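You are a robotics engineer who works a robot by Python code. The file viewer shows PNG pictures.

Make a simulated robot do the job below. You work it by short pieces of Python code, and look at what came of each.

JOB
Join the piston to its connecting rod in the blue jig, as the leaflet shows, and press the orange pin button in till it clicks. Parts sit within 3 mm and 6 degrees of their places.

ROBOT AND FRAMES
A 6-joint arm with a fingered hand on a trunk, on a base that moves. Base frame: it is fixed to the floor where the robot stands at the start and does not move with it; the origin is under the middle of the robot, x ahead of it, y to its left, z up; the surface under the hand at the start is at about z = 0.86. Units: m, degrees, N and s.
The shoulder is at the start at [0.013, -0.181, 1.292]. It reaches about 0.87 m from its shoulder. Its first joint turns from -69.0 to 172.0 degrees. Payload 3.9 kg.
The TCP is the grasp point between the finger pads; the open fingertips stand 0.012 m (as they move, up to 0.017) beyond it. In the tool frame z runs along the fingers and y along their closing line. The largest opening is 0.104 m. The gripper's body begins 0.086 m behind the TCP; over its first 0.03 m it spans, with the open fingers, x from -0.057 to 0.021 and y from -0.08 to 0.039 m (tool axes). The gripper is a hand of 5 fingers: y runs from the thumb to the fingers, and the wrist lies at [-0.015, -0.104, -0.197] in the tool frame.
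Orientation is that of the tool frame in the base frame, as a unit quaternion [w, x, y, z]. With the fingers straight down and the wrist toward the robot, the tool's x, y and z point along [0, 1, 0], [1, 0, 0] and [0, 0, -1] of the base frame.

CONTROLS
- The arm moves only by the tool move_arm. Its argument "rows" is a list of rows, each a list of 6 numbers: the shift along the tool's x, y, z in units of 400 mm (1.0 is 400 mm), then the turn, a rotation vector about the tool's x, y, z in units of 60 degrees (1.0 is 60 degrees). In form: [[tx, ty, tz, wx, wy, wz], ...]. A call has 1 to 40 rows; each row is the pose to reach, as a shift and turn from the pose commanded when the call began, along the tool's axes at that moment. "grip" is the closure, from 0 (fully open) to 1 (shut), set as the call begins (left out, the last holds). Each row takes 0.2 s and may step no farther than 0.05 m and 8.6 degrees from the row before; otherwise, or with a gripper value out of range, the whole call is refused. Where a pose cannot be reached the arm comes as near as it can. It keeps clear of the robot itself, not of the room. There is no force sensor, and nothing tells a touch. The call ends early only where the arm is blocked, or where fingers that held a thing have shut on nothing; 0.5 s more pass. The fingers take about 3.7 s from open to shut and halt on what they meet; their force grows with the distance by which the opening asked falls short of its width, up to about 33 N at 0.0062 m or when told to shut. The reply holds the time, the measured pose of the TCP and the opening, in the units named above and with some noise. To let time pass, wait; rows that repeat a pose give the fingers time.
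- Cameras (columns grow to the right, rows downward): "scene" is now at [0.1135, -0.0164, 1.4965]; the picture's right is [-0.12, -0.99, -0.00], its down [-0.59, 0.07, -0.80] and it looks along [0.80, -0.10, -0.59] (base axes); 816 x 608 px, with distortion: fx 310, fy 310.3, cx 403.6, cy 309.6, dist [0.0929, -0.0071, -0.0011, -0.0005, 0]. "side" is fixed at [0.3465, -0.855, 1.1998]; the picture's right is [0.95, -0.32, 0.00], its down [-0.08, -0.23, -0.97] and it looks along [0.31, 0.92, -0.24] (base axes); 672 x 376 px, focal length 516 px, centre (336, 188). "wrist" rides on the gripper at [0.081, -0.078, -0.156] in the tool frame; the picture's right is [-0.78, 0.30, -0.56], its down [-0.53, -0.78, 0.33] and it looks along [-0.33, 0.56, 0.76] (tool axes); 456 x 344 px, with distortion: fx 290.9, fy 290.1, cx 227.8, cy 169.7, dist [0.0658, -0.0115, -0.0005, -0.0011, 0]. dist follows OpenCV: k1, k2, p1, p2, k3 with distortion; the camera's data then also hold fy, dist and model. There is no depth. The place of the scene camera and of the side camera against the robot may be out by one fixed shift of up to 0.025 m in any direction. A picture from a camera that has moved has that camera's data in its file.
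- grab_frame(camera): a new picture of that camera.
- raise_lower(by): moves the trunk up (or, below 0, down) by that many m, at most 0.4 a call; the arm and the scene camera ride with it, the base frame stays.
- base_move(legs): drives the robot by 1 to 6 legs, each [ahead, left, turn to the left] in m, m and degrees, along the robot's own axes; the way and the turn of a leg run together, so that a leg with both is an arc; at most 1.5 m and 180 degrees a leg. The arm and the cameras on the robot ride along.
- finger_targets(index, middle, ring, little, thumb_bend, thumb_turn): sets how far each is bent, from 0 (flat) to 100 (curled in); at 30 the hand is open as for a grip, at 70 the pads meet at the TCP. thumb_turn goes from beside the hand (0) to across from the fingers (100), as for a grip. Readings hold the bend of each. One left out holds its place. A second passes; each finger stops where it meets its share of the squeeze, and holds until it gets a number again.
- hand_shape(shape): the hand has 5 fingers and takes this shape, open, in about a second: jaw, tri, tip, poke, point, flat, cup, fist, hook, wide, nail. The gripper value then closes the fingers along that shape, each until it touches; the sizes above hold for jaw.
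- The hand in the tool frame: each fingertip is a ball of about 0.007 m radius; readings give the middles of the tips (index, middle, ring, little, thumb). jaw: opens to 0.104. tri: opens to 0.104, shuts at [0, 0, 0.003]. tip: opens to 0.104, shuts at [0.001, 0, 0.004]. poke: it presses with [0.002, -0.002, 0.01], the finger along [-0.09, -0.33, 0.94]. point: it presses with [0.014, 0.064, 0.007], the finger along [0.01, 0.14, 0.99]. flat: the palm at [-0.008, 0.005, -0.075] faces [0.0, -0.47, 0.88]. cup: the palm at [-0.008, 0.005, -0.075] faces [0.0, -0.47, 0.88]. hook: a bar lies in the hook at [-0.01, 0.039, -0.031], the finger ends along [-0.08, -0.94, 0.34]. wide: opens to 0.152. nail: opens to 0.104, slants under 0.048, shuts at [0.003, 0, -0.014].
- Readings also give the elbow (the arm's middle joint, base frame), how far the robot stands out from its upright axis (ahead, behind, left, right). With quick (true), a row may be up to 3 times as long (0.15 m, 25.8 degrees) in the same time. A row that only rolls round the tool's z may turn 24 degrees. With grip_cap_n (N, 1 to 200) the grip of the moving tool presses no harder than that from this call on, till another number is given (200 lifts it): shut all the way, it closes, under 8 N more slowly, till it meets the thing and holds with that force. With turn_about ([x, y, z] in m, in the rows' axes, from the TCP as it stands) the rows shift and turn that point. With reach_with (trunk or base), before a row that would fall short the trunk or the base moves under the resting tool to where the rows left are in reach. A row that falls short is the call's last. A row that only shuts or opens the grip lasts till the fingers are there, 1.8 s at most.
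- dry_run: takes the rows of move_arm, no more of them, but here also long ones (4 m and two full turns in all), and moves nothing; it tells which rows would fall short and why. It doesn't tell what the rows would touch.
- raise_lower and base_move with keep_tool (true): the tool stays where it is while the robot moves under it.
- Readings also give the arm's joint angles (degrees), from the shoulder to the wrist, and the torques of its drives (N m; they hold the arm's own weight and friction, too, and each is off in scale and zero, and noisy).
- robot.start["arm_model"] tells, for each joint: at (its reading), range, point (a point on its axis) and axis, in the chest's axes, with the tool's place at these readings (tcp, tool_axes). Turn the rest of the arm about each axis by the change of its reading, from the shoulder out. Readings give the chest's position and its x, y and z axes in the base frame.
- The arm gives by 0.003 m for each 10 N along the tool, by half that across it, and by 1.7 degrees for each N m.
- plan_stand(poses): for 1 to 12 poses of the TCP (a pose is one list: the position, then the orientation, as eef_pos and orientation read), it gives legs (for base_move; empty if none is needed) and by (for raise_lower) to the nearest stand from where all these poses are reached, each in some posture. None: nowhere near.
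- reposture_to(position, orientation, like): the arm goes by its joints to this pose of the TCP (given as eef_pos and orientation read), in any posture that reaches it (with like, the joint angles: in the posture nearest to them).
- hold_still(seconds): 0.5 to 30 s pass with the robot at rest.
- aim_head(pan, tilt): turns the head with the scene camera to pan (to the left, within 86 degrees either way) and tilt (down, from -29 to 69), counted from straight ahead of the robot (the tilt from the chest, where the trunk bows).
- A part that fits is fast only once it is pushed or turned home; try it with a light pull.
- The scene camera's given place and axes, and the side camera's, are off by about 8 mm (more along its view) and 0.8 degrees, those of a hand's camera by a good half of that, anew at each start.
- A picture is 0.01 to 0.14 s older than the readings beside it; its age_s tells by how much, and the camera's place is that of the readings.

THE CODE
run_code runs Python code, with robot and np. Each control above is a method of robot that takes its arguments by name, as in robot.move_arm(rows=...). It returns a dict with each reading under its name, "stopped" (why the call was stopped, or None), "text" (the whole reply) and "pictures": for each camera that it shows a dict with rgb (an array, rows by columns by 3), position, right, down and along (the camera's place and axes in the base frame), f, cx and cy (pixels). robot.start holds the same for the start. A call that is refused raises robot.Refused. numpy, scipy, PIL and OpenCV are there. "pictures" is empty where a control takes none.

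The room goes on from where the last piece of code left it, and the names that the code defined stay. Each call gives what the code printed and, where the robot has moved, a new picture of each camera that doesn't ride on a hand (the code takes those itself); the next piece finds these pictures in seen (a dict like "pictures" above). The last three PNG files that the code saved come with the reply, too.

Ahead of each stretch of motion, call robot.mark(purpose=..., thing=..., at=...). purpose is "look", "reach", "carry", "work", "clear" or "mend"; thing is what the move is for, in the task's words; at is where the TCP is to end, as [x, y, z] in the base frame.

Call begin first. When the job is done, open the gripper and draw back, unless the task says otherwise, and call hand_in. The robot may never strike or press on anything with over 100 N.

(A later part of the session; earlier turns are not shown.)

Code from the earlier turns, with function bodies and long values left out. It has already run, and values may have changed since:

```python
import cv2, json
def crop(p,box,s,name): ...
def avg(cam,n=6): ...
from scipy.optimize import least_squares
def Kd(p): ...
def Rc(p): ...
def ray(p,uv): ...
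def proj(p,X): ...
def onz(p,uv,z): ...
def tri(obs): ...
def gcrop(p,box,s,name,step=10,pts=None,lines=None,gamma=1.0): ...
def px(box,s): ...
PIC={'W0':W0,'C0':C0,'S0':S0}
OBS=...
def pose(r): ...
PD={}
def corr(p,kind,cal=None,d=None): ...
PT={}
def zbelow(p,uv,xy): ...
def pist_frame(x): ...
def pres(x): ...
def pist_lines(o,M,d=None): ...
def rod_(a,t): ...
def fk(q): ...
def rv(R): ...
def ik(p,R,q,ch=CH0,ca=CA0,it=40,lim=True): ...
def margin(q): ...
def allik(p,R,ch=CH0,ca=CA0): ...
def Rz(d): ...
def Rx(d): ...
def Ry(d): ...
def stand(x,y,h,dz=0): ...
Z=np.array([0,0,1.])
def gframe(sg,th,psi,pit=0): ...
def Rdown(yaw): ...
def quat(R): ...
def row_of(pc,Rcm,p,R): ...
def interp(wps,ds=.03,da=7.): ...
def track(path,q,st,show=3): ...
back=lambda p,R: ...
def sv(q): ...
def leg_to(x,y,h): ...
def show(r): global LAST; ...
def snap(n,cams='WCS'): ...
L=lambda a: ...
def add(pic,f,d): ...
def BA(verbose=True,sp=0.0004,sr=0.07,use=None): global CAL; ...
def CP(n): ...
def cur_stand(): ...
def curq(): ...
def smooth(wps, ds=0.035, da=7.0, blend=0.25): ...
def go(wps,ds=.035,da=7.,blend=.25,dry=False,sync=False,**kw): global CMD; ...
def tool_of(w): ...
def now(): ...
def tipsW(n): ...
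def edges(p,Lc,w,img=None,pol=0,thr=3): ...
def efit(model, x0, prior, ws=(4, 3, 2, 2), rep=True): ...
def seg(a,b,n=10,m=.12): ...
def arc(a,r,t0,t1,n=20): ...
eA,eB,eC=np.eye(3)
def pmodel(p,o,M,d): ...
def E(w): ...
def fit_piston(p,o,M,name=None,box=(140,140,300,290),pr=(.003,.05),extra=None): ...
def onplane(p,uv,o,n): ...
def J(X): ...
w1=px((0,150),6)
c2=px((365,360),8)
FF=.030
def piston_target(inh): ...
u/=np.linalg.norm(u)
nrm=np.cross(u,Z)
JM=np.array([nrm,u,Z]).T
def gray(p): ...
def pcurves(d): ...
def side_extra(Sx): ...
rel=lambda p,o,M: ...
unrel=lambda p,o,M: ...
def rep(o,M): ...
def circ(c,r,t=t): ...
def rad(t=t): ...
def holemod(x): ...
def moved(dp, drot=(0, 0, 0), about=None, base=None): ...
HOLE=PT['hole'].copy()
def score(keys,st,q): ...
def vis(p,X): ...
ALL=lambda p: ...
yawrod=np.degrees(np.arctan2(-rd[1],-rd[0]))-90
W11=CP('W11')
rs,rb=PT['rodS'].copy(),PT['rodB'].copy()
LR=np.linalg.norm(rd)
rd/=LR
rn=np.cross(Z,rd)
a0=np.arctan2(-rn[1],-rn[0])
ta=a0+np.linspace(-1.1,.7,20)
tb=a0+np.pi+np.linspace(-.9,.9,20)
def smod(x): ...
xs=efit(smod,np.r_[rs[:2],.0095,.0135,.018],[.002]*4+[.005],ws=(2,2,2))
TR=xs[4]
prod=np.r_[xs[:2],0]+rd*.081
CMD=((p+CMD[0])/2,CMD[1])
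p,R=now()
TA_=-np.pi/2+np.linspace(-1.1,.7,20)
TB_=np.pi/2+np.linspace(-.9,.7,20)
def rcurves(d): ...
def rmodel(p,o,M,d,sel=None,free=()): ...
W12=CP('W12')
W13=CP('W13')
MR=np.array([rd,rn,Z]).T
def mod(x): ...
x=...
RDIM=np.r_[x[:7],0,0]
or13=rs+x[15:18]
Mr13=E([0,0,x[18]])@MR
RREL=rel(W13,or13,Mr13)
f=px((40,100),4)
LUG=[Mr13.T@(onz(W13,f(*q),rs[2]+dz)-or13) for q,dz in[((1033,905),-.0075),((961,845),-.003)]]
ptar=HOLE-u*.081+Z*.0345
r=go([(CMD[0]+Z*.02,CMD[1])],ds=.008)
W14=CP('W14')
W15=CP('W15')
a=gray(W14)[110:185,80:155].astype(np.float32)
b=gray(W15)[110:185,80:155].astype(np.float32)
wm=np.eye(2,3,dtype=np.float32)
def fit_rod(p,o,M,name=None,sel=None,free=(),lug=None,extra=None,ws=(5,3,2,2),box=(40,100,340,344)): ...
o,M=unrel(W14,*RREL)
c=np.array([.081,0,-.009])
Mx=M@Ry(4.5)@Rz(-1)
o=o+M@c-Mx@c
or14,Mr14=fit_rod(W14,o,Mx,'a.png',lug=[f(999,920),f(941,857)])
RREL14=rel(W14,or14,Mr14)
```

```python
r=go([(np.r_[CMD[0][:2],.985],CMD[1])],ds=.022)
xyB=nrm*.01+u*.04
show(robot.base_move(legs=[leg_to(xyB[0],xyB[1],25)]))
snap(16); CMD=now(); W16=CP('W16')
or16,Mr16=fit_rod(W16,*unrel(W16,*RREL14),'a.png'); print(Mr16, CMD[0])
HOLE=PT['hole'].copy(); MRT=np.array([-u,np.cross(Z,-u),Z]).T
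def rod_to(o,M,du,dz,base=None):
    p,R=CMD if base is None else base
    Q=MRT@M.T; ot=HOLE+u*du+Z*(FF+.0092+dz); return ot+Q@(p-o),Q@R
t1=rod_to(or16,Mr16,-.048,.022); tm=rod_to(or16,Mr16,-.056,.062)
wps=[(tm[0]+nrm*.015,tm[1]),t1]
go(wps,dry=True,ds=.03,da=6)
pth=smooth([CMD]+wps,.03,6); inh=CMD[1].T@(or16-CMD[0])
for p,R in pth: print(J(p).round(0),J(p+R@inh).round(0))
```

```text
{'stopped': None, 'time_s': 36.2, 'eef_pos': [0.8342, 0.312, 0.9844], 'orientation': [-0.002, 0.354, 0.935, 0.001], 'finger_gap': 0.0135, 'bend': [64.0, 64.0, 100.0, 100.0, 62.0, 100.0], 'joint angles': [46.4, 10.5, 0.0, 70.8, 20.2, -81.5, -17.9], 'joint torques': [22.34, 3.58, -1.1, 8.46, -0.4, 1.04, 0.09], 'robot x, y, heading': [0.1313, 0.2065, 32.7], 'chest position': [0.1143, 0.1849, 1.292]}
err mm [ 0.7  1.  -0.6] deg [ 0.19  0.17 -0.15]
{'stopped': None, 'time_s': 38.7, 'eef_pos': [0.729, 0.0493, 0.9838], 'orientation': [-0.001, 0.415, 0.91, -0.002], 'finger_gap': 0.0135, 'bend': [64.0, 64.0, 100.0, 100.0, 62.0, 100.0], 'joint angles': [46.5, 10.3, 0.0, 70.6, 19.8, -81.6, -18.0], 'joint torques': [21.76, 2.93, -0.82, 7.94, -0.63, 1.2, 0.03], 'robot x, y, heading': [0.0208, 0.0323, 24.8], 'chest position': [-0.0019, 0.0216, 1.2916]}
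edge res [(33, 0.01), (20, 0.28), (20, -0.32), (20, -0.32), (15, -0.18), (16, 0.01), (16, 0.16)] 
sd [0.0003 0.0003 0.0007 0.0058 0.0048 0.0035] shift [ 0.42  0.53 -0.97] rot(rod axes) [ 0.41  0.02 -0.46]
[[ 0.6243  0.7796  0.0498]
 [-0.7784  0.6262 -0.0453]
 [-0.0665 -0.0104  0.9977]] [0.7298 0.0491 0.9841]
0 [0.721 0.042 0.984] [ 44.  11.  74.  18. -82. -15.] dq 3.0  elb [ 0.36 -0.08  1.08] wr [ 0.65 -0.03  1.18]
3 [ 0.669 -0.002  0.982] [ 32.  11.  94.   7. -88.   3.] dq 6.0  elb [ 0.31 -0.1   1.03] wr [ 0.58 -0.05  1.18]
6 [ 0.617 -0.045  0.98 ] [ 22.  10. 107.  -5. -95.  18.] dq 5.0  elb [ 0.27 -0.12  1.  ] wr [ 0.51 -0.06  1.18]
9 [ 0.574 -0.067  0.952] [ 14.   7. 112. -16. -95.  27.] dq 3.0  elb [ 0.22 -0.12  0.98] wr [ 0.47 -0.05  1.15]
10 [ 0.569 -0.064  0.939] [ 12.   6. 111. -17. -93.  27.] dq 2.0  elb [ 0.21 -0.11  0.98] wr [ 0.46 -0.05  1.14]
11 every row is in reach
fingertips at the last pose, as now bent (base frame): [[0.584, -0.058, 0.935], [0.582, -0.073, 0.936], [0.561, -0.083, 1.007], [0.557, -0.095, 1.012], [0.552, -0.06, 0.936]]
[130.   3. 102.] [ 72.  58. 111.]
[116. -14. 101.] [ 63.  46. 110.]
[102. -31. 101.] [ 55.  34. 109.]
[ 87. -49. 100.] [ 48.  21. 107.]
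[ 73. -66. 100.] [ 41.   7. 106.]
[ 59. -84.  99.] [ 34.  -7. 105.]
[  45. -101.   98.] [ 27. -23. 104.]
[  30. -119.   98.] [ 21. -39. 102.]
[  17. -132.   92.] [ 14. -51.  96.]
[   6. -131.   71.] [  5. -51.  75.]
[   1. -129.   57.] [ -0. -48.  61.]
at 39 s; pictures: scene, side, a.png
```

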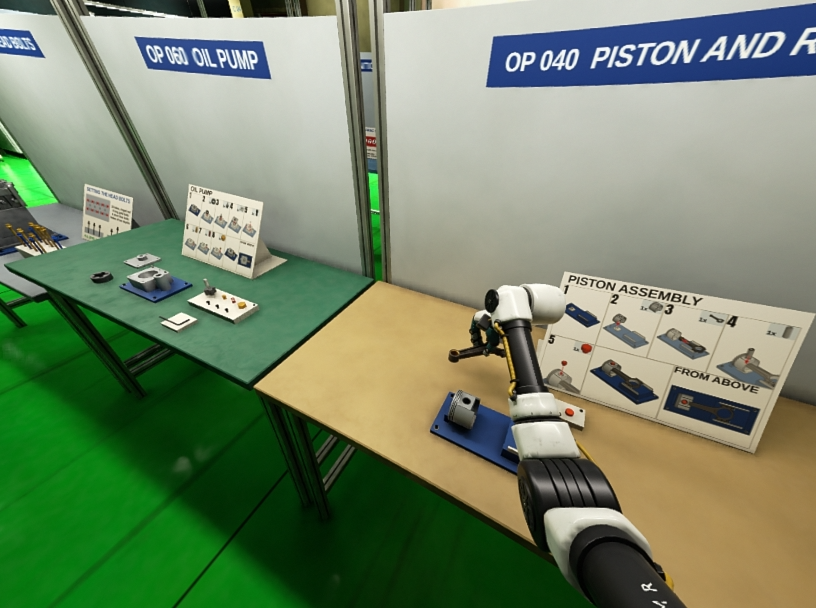

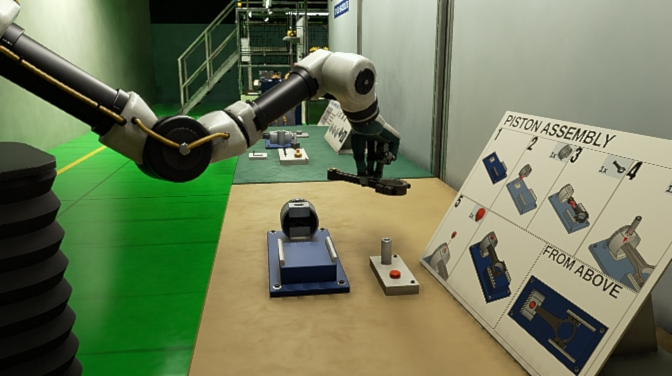

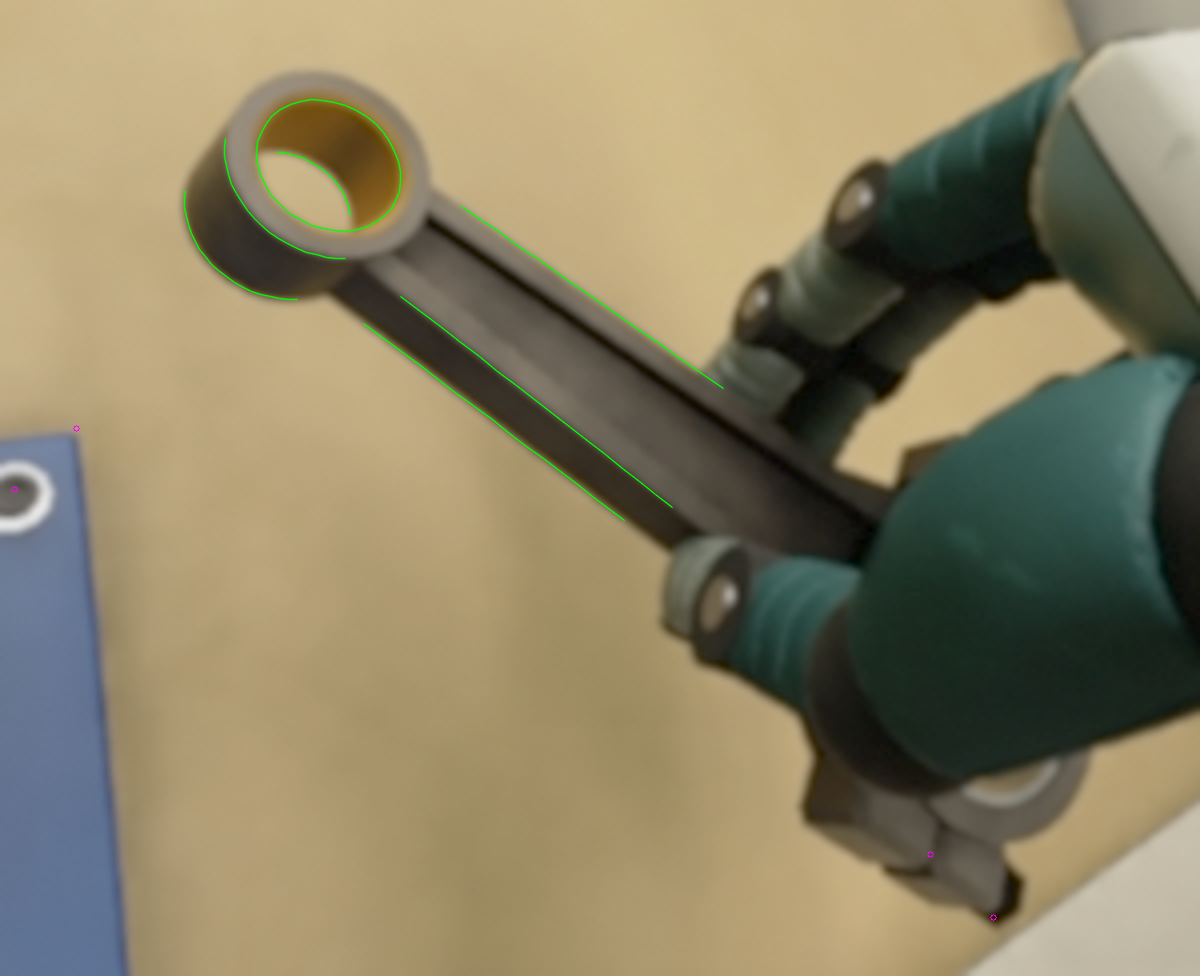

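```python
r=go(wps,ds=.03,da=6)
snap(17); p,R=now(); print((p-CMD[0])*1e3); W17=CP('W17')
or17,Mr17=fit_rod(W17,*unrel(W17,*rel(W16,or16,Mr16)))
def rrep(o,M): print('small end mid (n,u,z-FF)',(J(o+M@[0,0,-.0092])-[0,0,FF*1e3]).round(1),'big mid',(J(o+M@[LR,0,-.0092])-[0,0,FF*1e3]).round(1),'rot (n,u,z)',(np.degrees(rv(M@MRT.T))@JM).round(2))
rrep(or17,Mr17)
gcrop(W17,(0,60,340,344),4,'a.png',step=0,gamma=.7,pts=ALL(W17))
gcrop(CP('S17'),(255,180,355,300),9,'b.png',step=0,gamma=.5)
gcrop(CP('C17'),(420,370,560,480),8,'c.png',step=0,gamma=.6)
```

```text
{'stopped': None, 'time_s': 41.5, 'eef_pos': [0.5672, -0.0643, 0.9396], 'orientation': [0.023, 0.756, 0.653, -0.025], 'finger_gap': 0.0133, 'bend': [64.0, 64.0, 100.0, 100.0, 62.0, 100.0], 'joint angles': [12.4, 5.3, 0.0, 112.0, -17.3, -93.4, 26.6], 'joint torques': [13.46, 2.98, -1.12, 7.19, -1.37, 1.06, 0.07], 'robot x, y, heading': [0.0208, 0.0324, 24.8], 'chest position': [-0.0023, 0.0185, 1.2907]}
err mm [-2.1 -0.6  0.6] deg [0.05 0.14 0.14]
[-1.7996 -1.0348  0.4959]
edge res [(36, 0.21), (20, 0.29), (20, -0.51), (20, -0.56), (10, -0.75), (16, 0.14), (7, 0.02)] 
sd [0.0005 0.0001 0.0009 0.008  0.0061 0.005 ] shift [ 0.81  0.51 -1.68] rot(rod axes) [ 0.13 -0.01 -2.33]
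small end mid (n,u,z-FF) [  2.4 -48.8  20.9] big mid [  -3.  -181.2   20.8] rot (n,u,z) [ 0.02  0.19 -2.34]
at 41 s; pictures: scene, side, a.png, b.png, c.png
```

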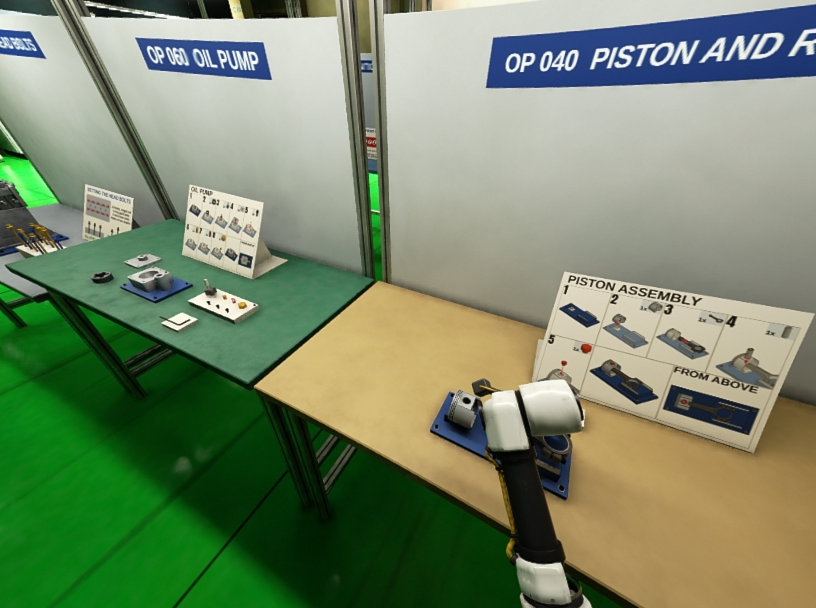

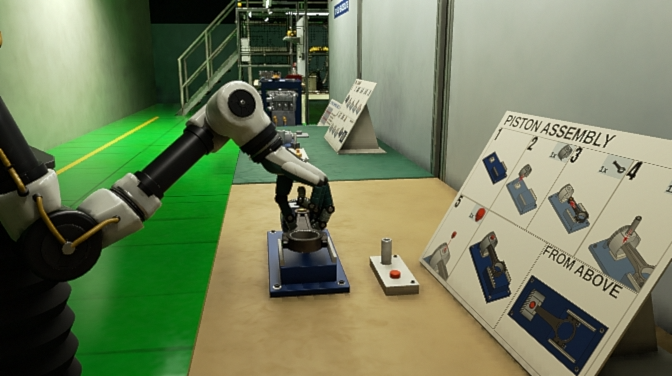

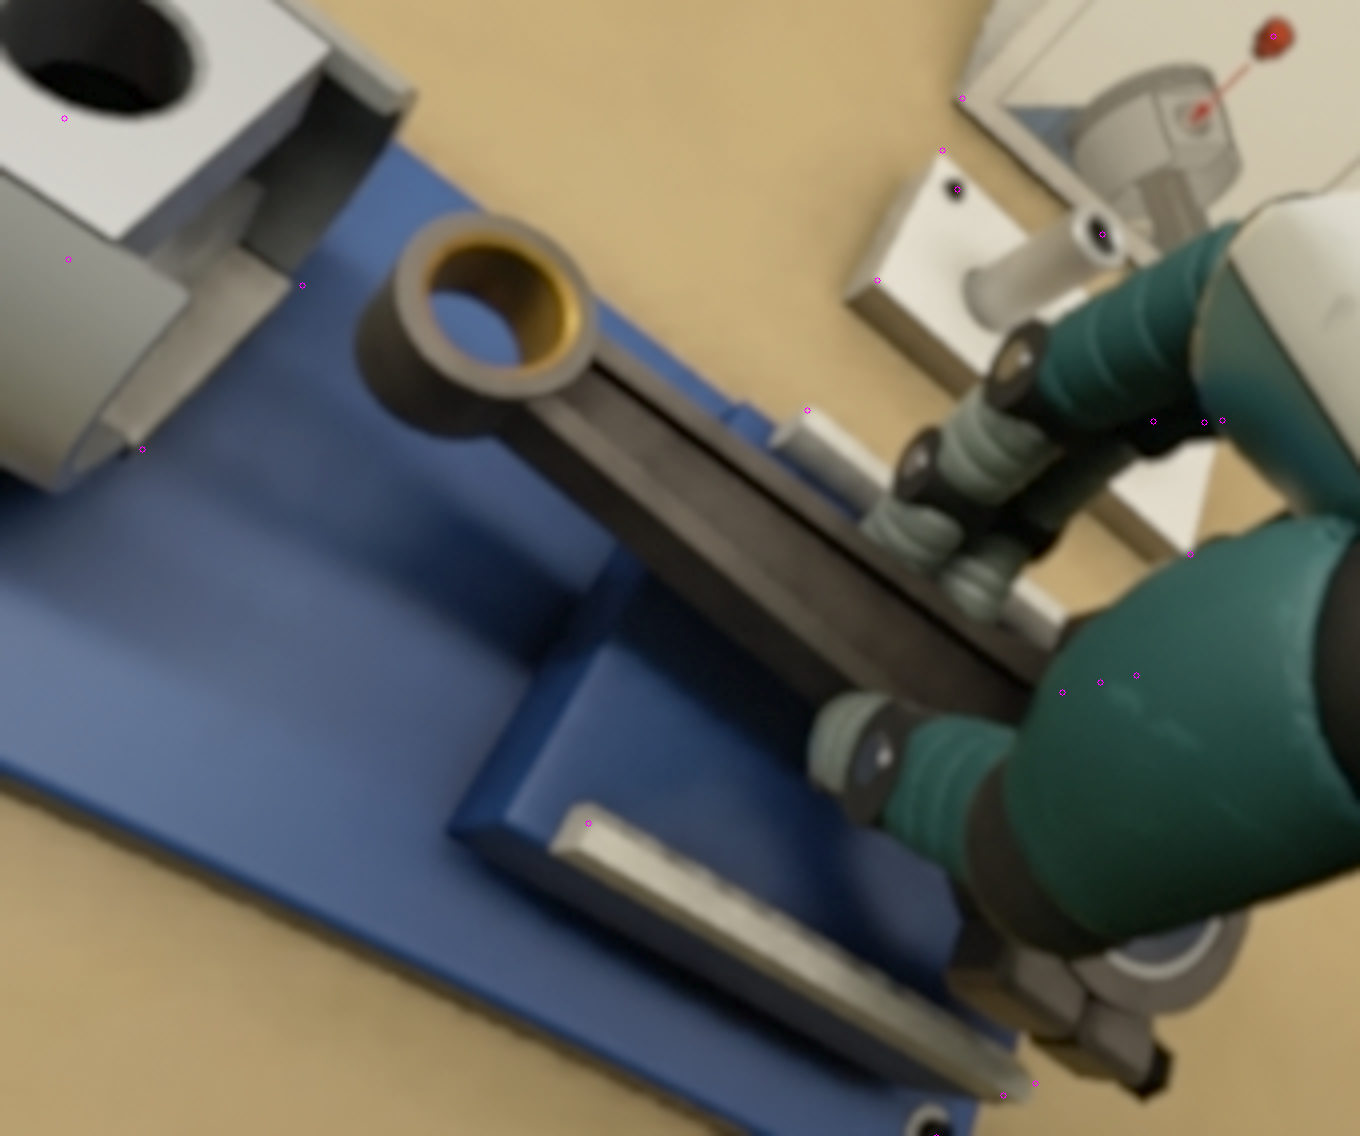

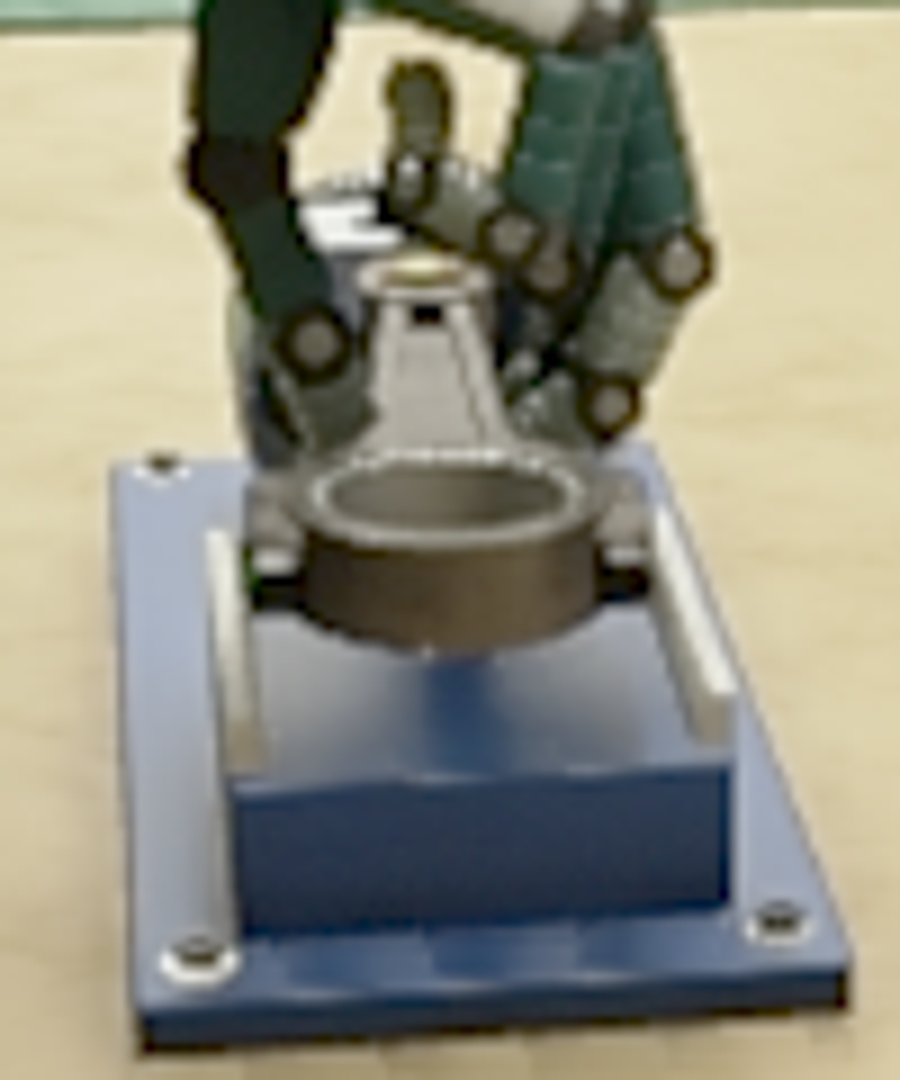

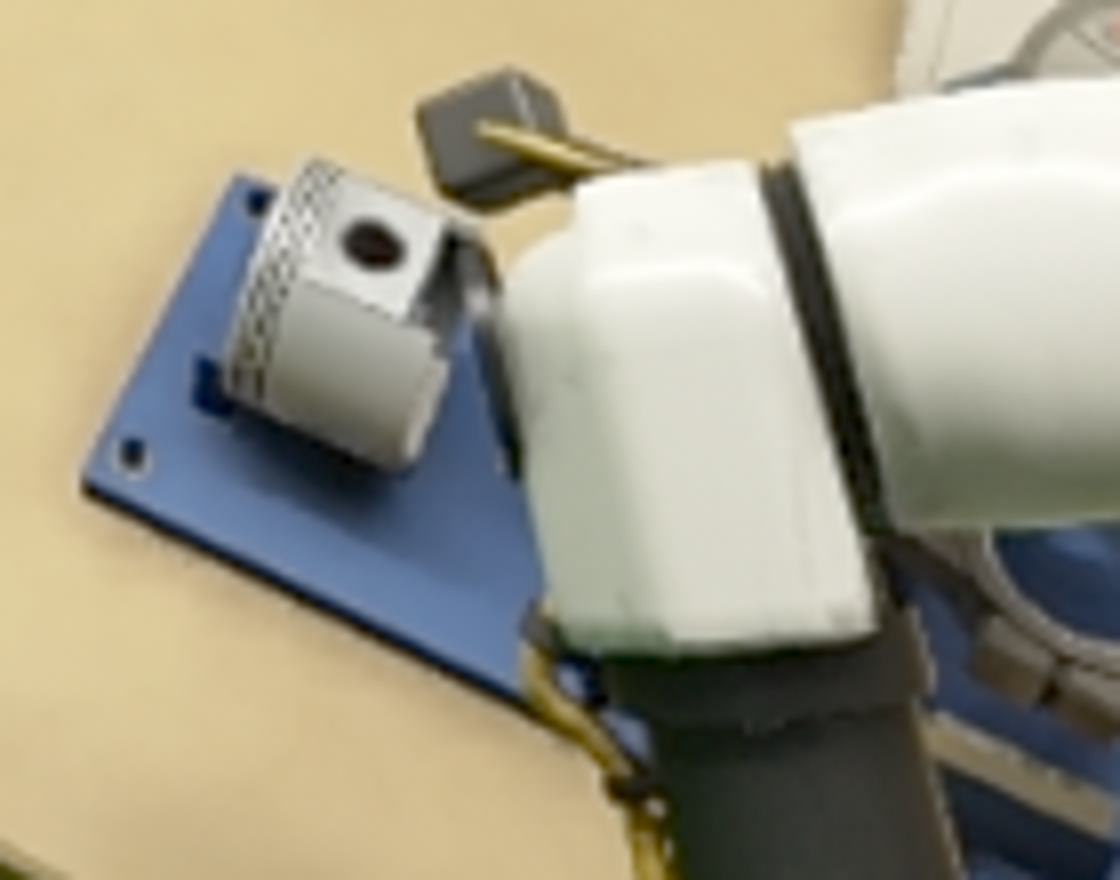

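```python
f=px((0,60),4)
add('W17',f,dict(pFR=(293,284),pNR=(135,446),tA=(954,189),pin=(1098,235),tNL=(872,279),tFL=(939,149),tNR=(1188,553),L5b=(1273,39),LBL=(958,98),jNR=(936,1136),bNR=(118,238),bFR=(332,48)))
BA(False,sp=.0006,sr=.1); print(PD['W17']*1e3,PT['hole'],PT['pin']); W17=CP('W17'); S17=CP('S17'); HOLE=PT['hole'].copy()
print([(k,(proj(W17,PT[k])[0]-OBS[k]['W17']).round(1)) for k in OBS if 'W17' in OBS[k] and k in PT])
def chan(p,w): return (255*(p['rgb'].astype(float)/255)**.8)@np.array(w)
def rmodel(p,o,M,d,sel=None,free=()):
    ch=chan(p,[-.7,0,.7]) if free else None
    return [(p,o+P@M.T,B@M.T,ch if i in free else None) for i,(P,B) in enumerate(rcurves(d)) if sel is None or i in sel]
or17,Mr17=fit_rod(W17,*unrel(W17,*rel(W16,or16,Mr16)),'a.png',free=(2,3,4,6),lug=[f(1143,1102),f(1083,1040)],ws=(7,4,3,2,2)); rrep(or17,Mr17)
def rlines(o,M): return [o+circ(np.zeros(3),.0129)@M.T,o+circ(np.array([LR,0,0]),.023)@M.T,o+circ(np.array([LR,0,0]),.028)@M.T,o+circ(np.array([LR,0,-.0184]),.028)@M.T]
gcrop(S17,(270,195,340,265),15,'b.png',step=0,gamma=.5,lines=rlines(or17,Mr17))
gcrop(CP('W10'),(150,220,240,320),9,'c.png',step=0,gamma=.5,lines=rlines(PT['rodS'],MR))
s9=px((255,180),9)
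print('small top tri',J(tri([(W17,np.array(f(502,306))),(S17,np.array(s9(422,273)))])[0]))
```

```text
[-0.0876 -0.302   0.1734 -0.413  -0.9352 -0.2507] [0.5926 0.063  0.8817] [ 0.6986 -0.1095  0.9172]
[('tA', array([-0. , -0.1])), ('pin', array([ 0.1, -0.3])), ('tNL', array([0.2, 0.1])), ('tFL', array([0. , 0.1])), ('tNR', array([-0.1,  0.1])), ('jNR', array([-0.4,  0.2])), ('pFR', array([ 0.3, -0.2])), ('pNR', array([0. , 0.3])), ('L5b', array([-0.3, -0.3])), ('LBL', array([ 0.1, -0.1]))]
edge res [(36, 0.57), (20, 0.24), (20, -0.22), (20, -0.48), (15, 0.04), (16, 0.21), (14, -0.28)] [ 0.  -0.  -1.2 -2.3]
sd [0.0002 0.0001 0.0003 0.0049 0.004  0.0023] shift [-0.6   0.83  0.83] rot(rod axes) [ 0.59 -0.76 -2.97]
small end mid (n,u,z-FF) [  2.  -49.5  22.6] big mid [  -4.9 -181.9   24.3] rot (n,u,z) [-0.72 -0.34 -3.01]
small top tri [  1.6366 -49.6355  63.3826]
at 41 s; pictures: a.png, b.png, c.png
```

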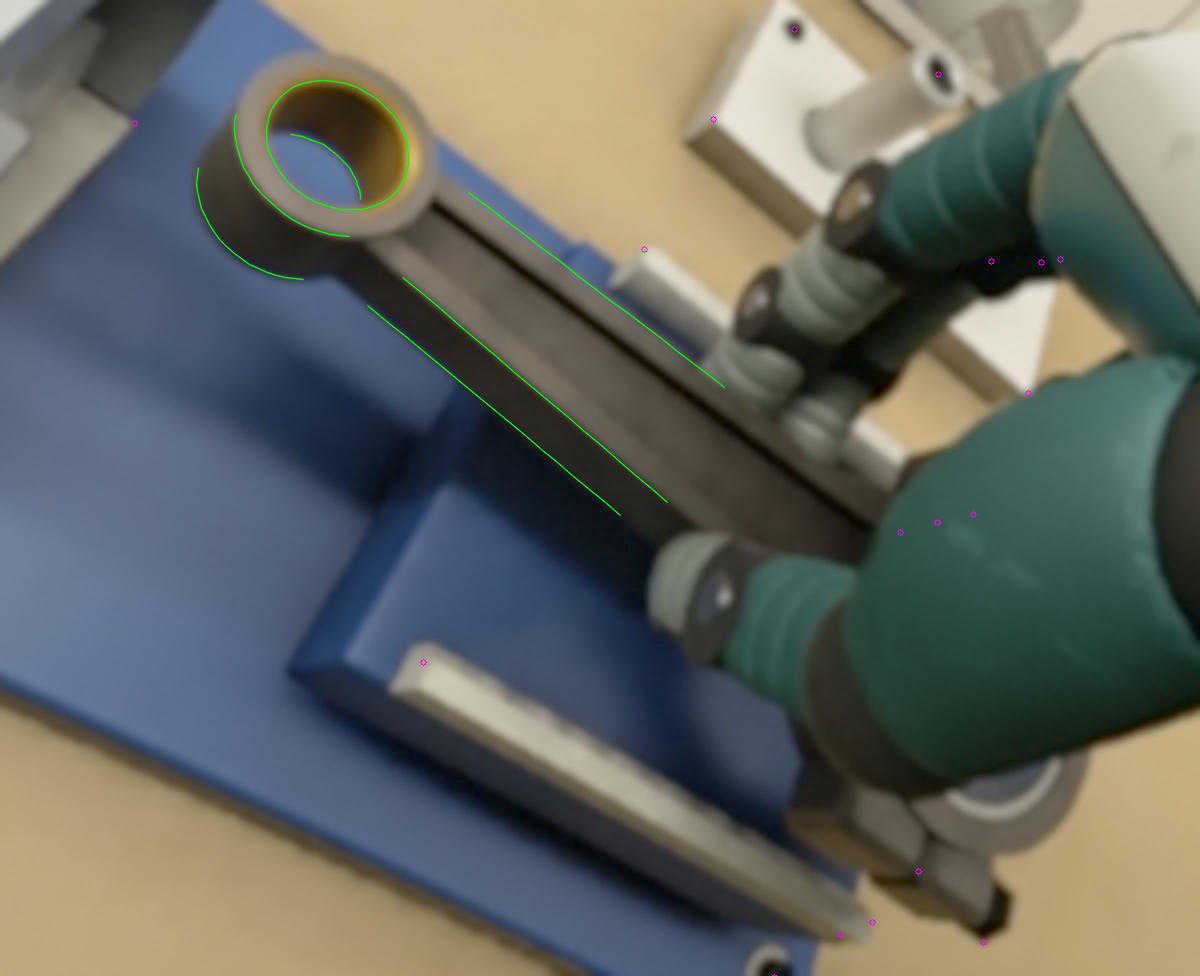

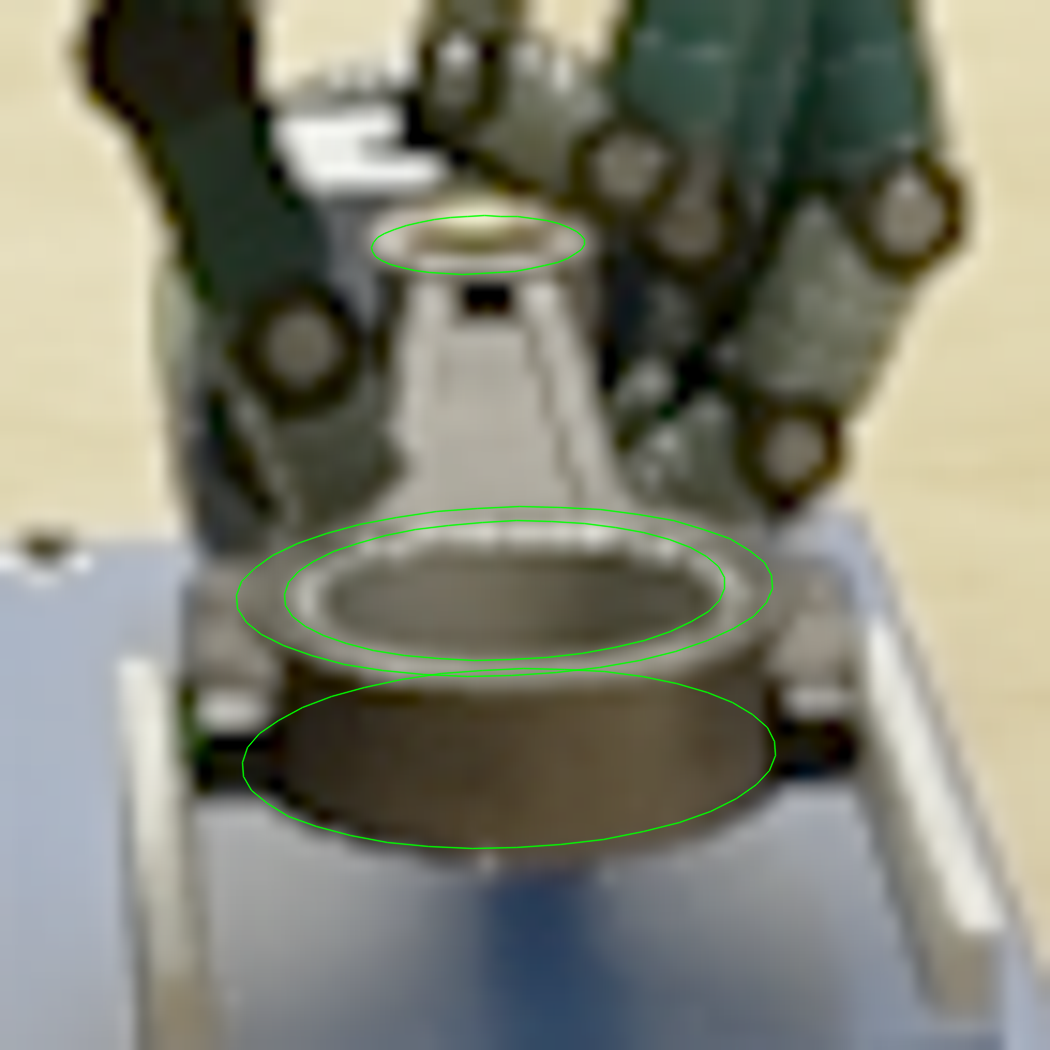

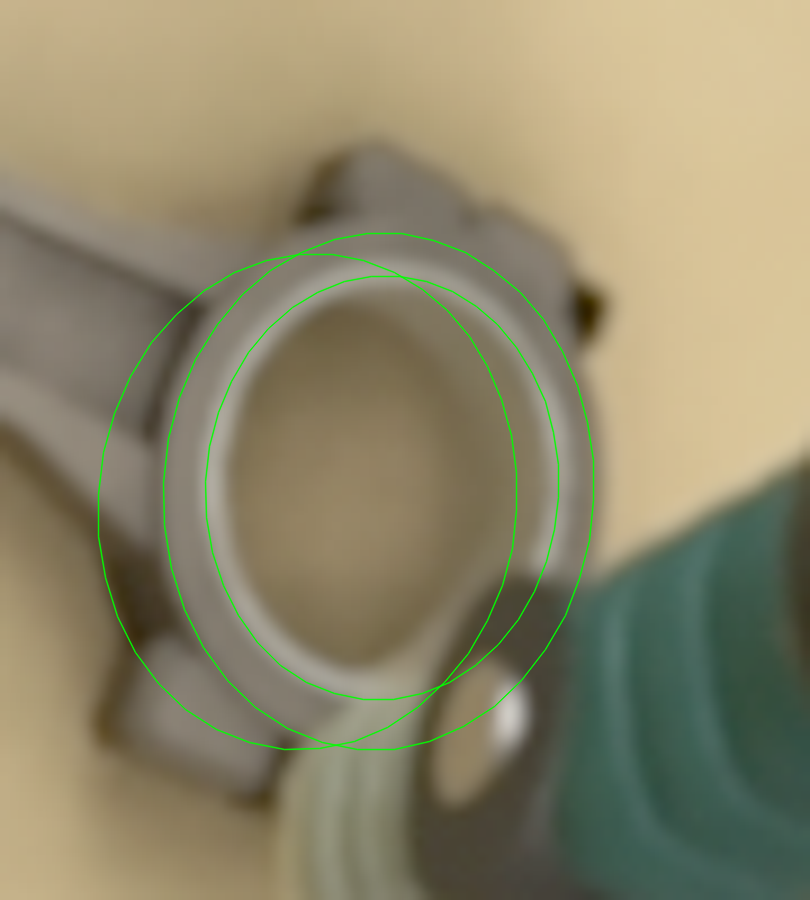

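```python
print('shelf',J(tri([(W17,np.array(f(508,822))),(CP('W1'),np.array(w1(247,896))),(CP('C2'),np.array(c2(512,484)))])[0]))
tn=np.linspace(-1.2,1.2,16); tl=np.pi/2+np.linspace(-.35,.35,8); tr_=-np.pi/2+np.linspace(-.35,.35,8); tf=np.pi+tn
def rextra(Sx):
    def g_(o,M):
        cb=np.array([LR,0,0]); cs=[(circ(cb,.0215),rad()),(circ(cb,.029,tn),-rad(tn)),(circ(np.zeros(3),.0129,tn),-rad(tn)),(seg([.02,RDIM[3],-.0025],[.06,RDIM[4]-.0004,-.0025],8),-eB),(seg([.02,-RDIM[3],-.0025],[.06,-RDIM[4]+.0004,-.0025],8),eB)]
        return [(Sx,o+P@M.T,B@M.T,None) for P,B in cs]
    return g_
or17,Mr17=fit_rod(W17,or17,Mr17,free=(2,3,4,6),lug=[f(1143,1102),None],extra=rextra(S17),ws=(3,2,2)); rrep(or17,Mr17)
gcrop(S17,(270,195,340,265),12,'c.png',step=0,gamma=.5,lines=[m[1] for m in rextra(S17)(or17,Mr17)])
wa=rod_to(or17,Mr17,-.046,.014); wb=rod_to(or17,Mr17,-.038,.0025)
r=go([wa,wb],ds=.007,da=2)
snap(18); p,R=now(); print((p-CMD[0])*1e3); W18=CP('W18');S18=CP('S18')
or18,Mr18=fit_rod(W18,*unrel(W18,*rel(W17,or17,Mr17)),free=(2,3,4,6),extra=rextra(S18)); rrep(or18,Mr18)
gcrop(W18,(0,20,340,344),4,'a.png',step=0,gamma=.7,pts=ALL(W18))
gcrop(S18,(265,195,345,275),14,'b.png',step=0,gamma=.5)
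```

```text
shelf [-43.7131 -96.9035  21.3429]
edge res [(36, 0.48), (20, 0.2), (20, -0.16), (20, -0.69), (15, 0.05), (16, 0.01), (16, -0.59), (40, 0.41), (15, 0.12), (15, 0.15), (8, 0.79), (8, -0.38)] [ 0.   0.  -0.4 -1.7]
sd [0.0001 0.0001 0.0001 0.0022 0.0043 0.0018] shift [ 0.55 -0.13 -0.69] rot(rod axes) [-0.23  0.23  0.3 ]
small end mid (n,u,z-FF) [  2.2 -49.5  22.3] big mid [  -4.1 -181.9   23.4] rot (n,u,z) [-0.49 -0.12 -2.71]
{'stopped': None, 'time_s': 42.9, 'eef_pos': [0.5728, -0.0535, 0.9196], 'orientation': [0.021, 0.741, 0.671, -0.02], 'finger_gap': 0.0133, 'bend': [64.0, 64.0, 100.0, 100.0, 62.0, 100.0], 'joint angles': [11.4, 4.2, 0.0, 109.3, -16.6, -88.5, 25.6], 'joint torques': [13.21, 2.68, -1.13, 7.08, -1.45, 1.12, 0.13], 'robot x, y, heading': [0.0208, 0.0323, 24.8], 'chest position': [-0.0023, 0.0185, 1.2906]}
err mm [-0.2 -0.8  1.1] deg [ 0.11 -0.08  0.13]
[-0.9472 -0.5999  0.5655]
edge res [(40, 0.63), (20, 0.06), (17, -0.4), (20, -0.59), (15, -0.08), (16, -0.23), (11, -0.05), (40, 0.5), (14, 0.36), (16, 0.32), (3, 0.88), (8, 0.06)] 
sd [0.0001 0.0001 0.0002 0.0025 0.0043 0.0019] shift [-0.03 -0.04  0.43] rot(rod axes) [0.09 0.2  0.14]
small end mid (n,u,z-FF) [  0.5 -37.    3.1] big mid [   0.7 -169.6    2.5] rot (n,u,z) [ 0.25 -0.44  0.09]
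at 43 s; pictures: scene, side, c.png, a.png, b.png
```

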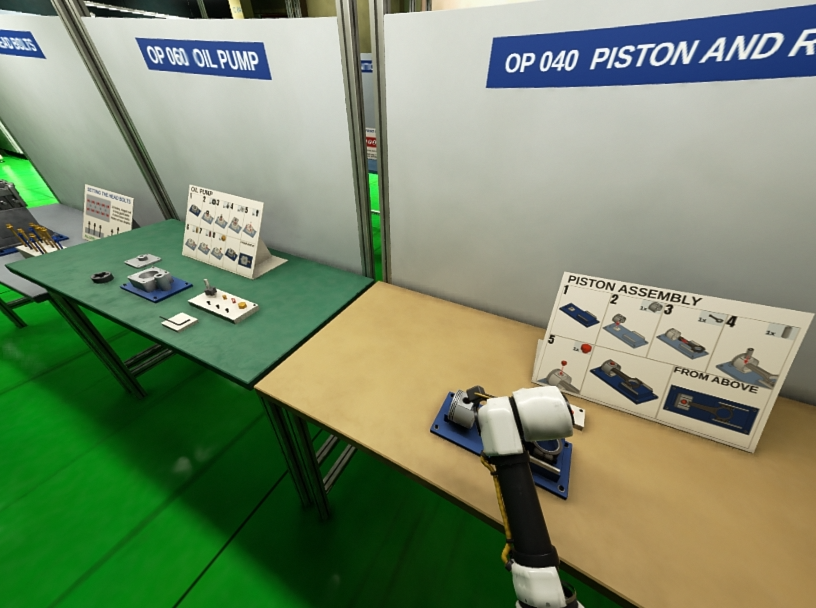

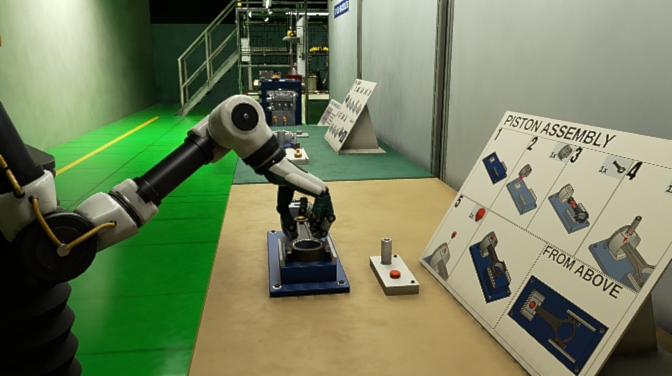

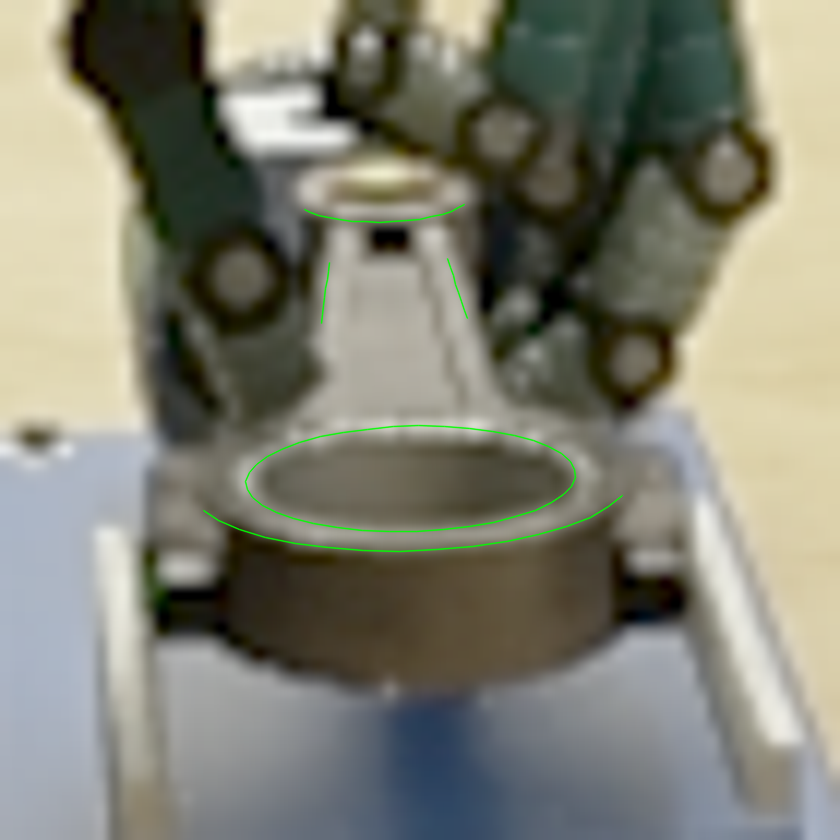

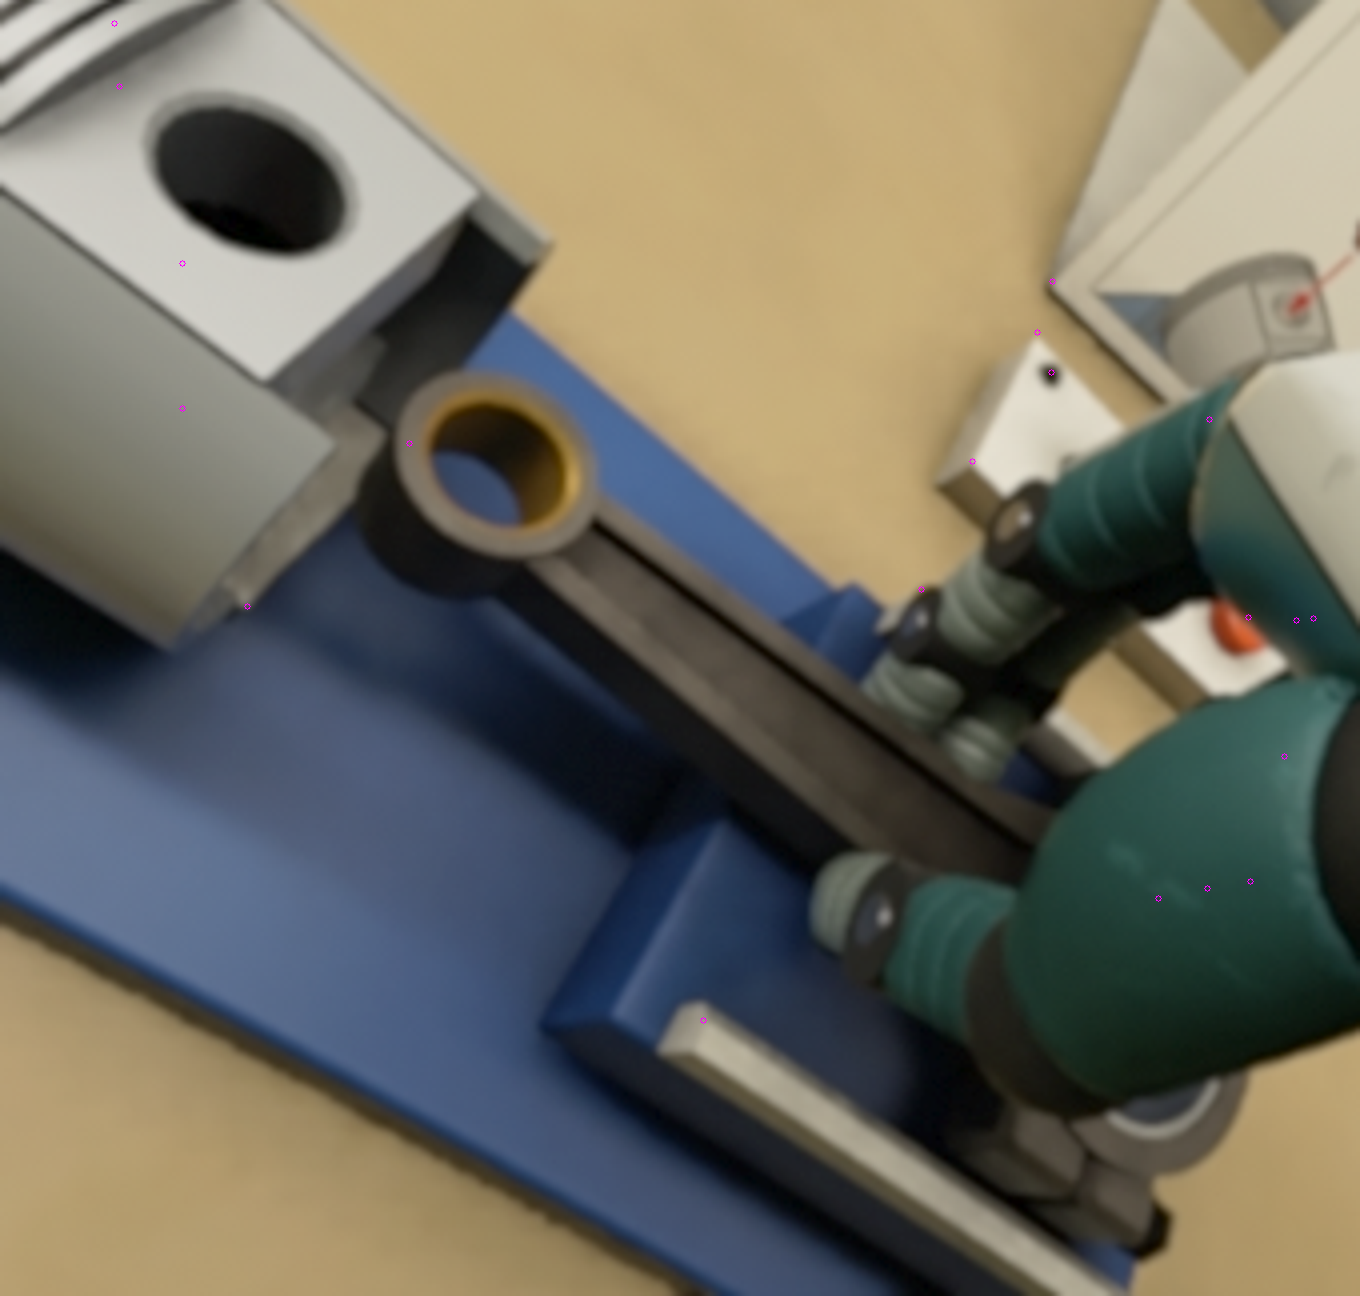

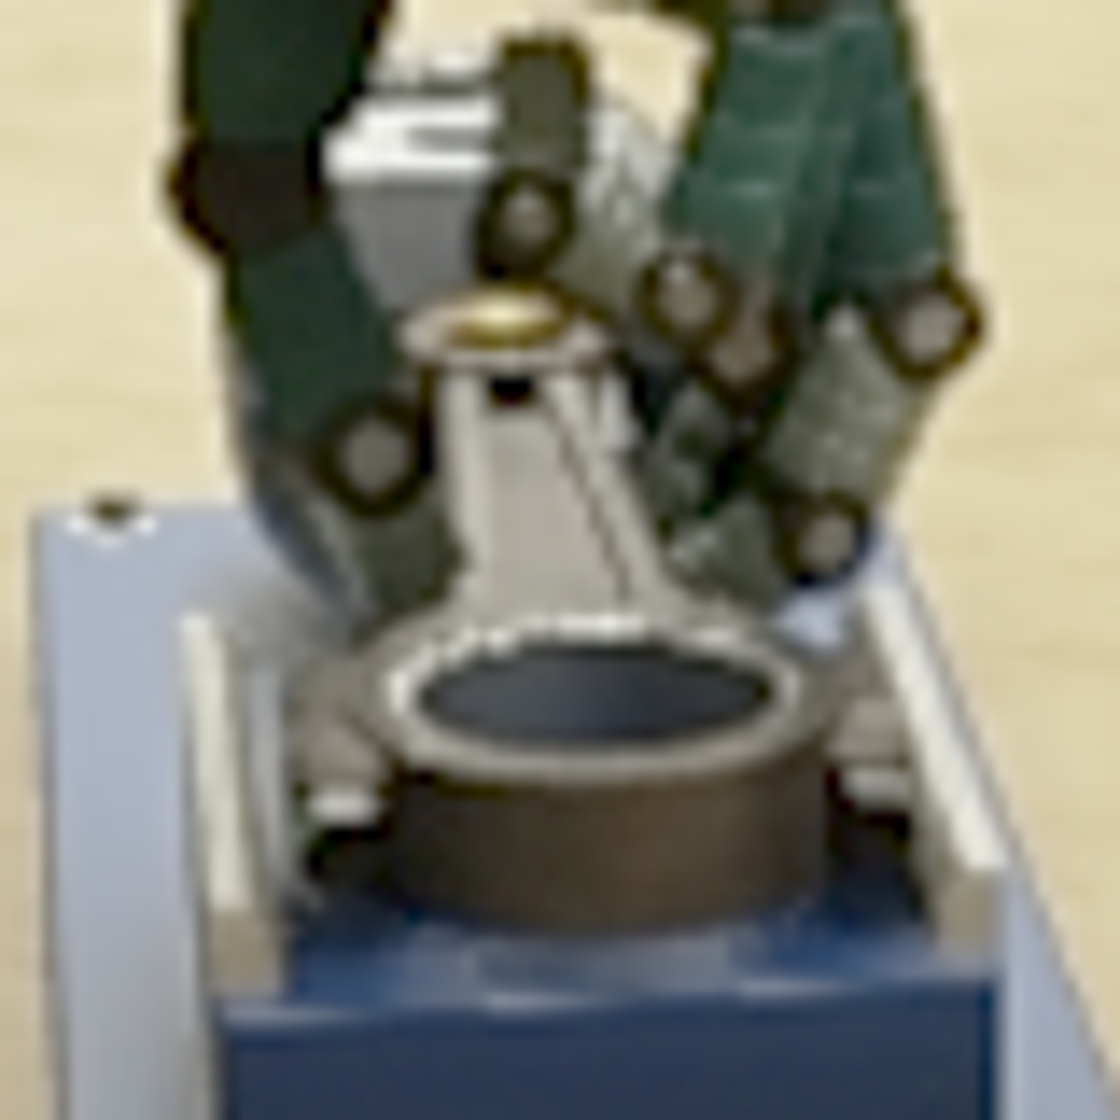

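```python
f=px((0,20),4)
add('W18',f,dict(pNR=(243,607),tA=(1049,374),tNL=(971,462),tFL=(1036,333),LBL=(1051,281),bNR=(265,381),bFR=(481,193),shNL=(612,1017),kN=(337,445),kF=(555,243)))
add('W17',px((0,60),4),dict(shNL=(508,822),kN=(192,297),kF=(418,93)))
add('W1',w1,dict(shNL=(247,896)))
gcrop(CP('S10'),(275,192,325,245),20,'a.png',step=0,gamma=.55)
gcrop(W18,(20,30,160,180),8,'b.png',step=0,gamma=.4)
BA(False,sp=.0006,sr=.1); print(PD['W18']*1e3,PT['hole'])
for k in['bNR','bFR','kN','kF','shNL']:print(k,J(PT[k]))
```

```text
[ 0.4573 -0.1541  0.3272 -0.6278  0.6444  0.2273] [0.5925 0.063  0.8817]
bNR [-17.7908 -14.2315  57.0052]
bFR [ 18.6269 -14.7713  60.373 ]
kN [-19.2166 -23.4985  57.928 ]
kF [ 29.3439 -23.6433  49.9615]
shNL [-43.1393 -97.905   17.2015]
at 43 s; pictures: a.png, b.png
```

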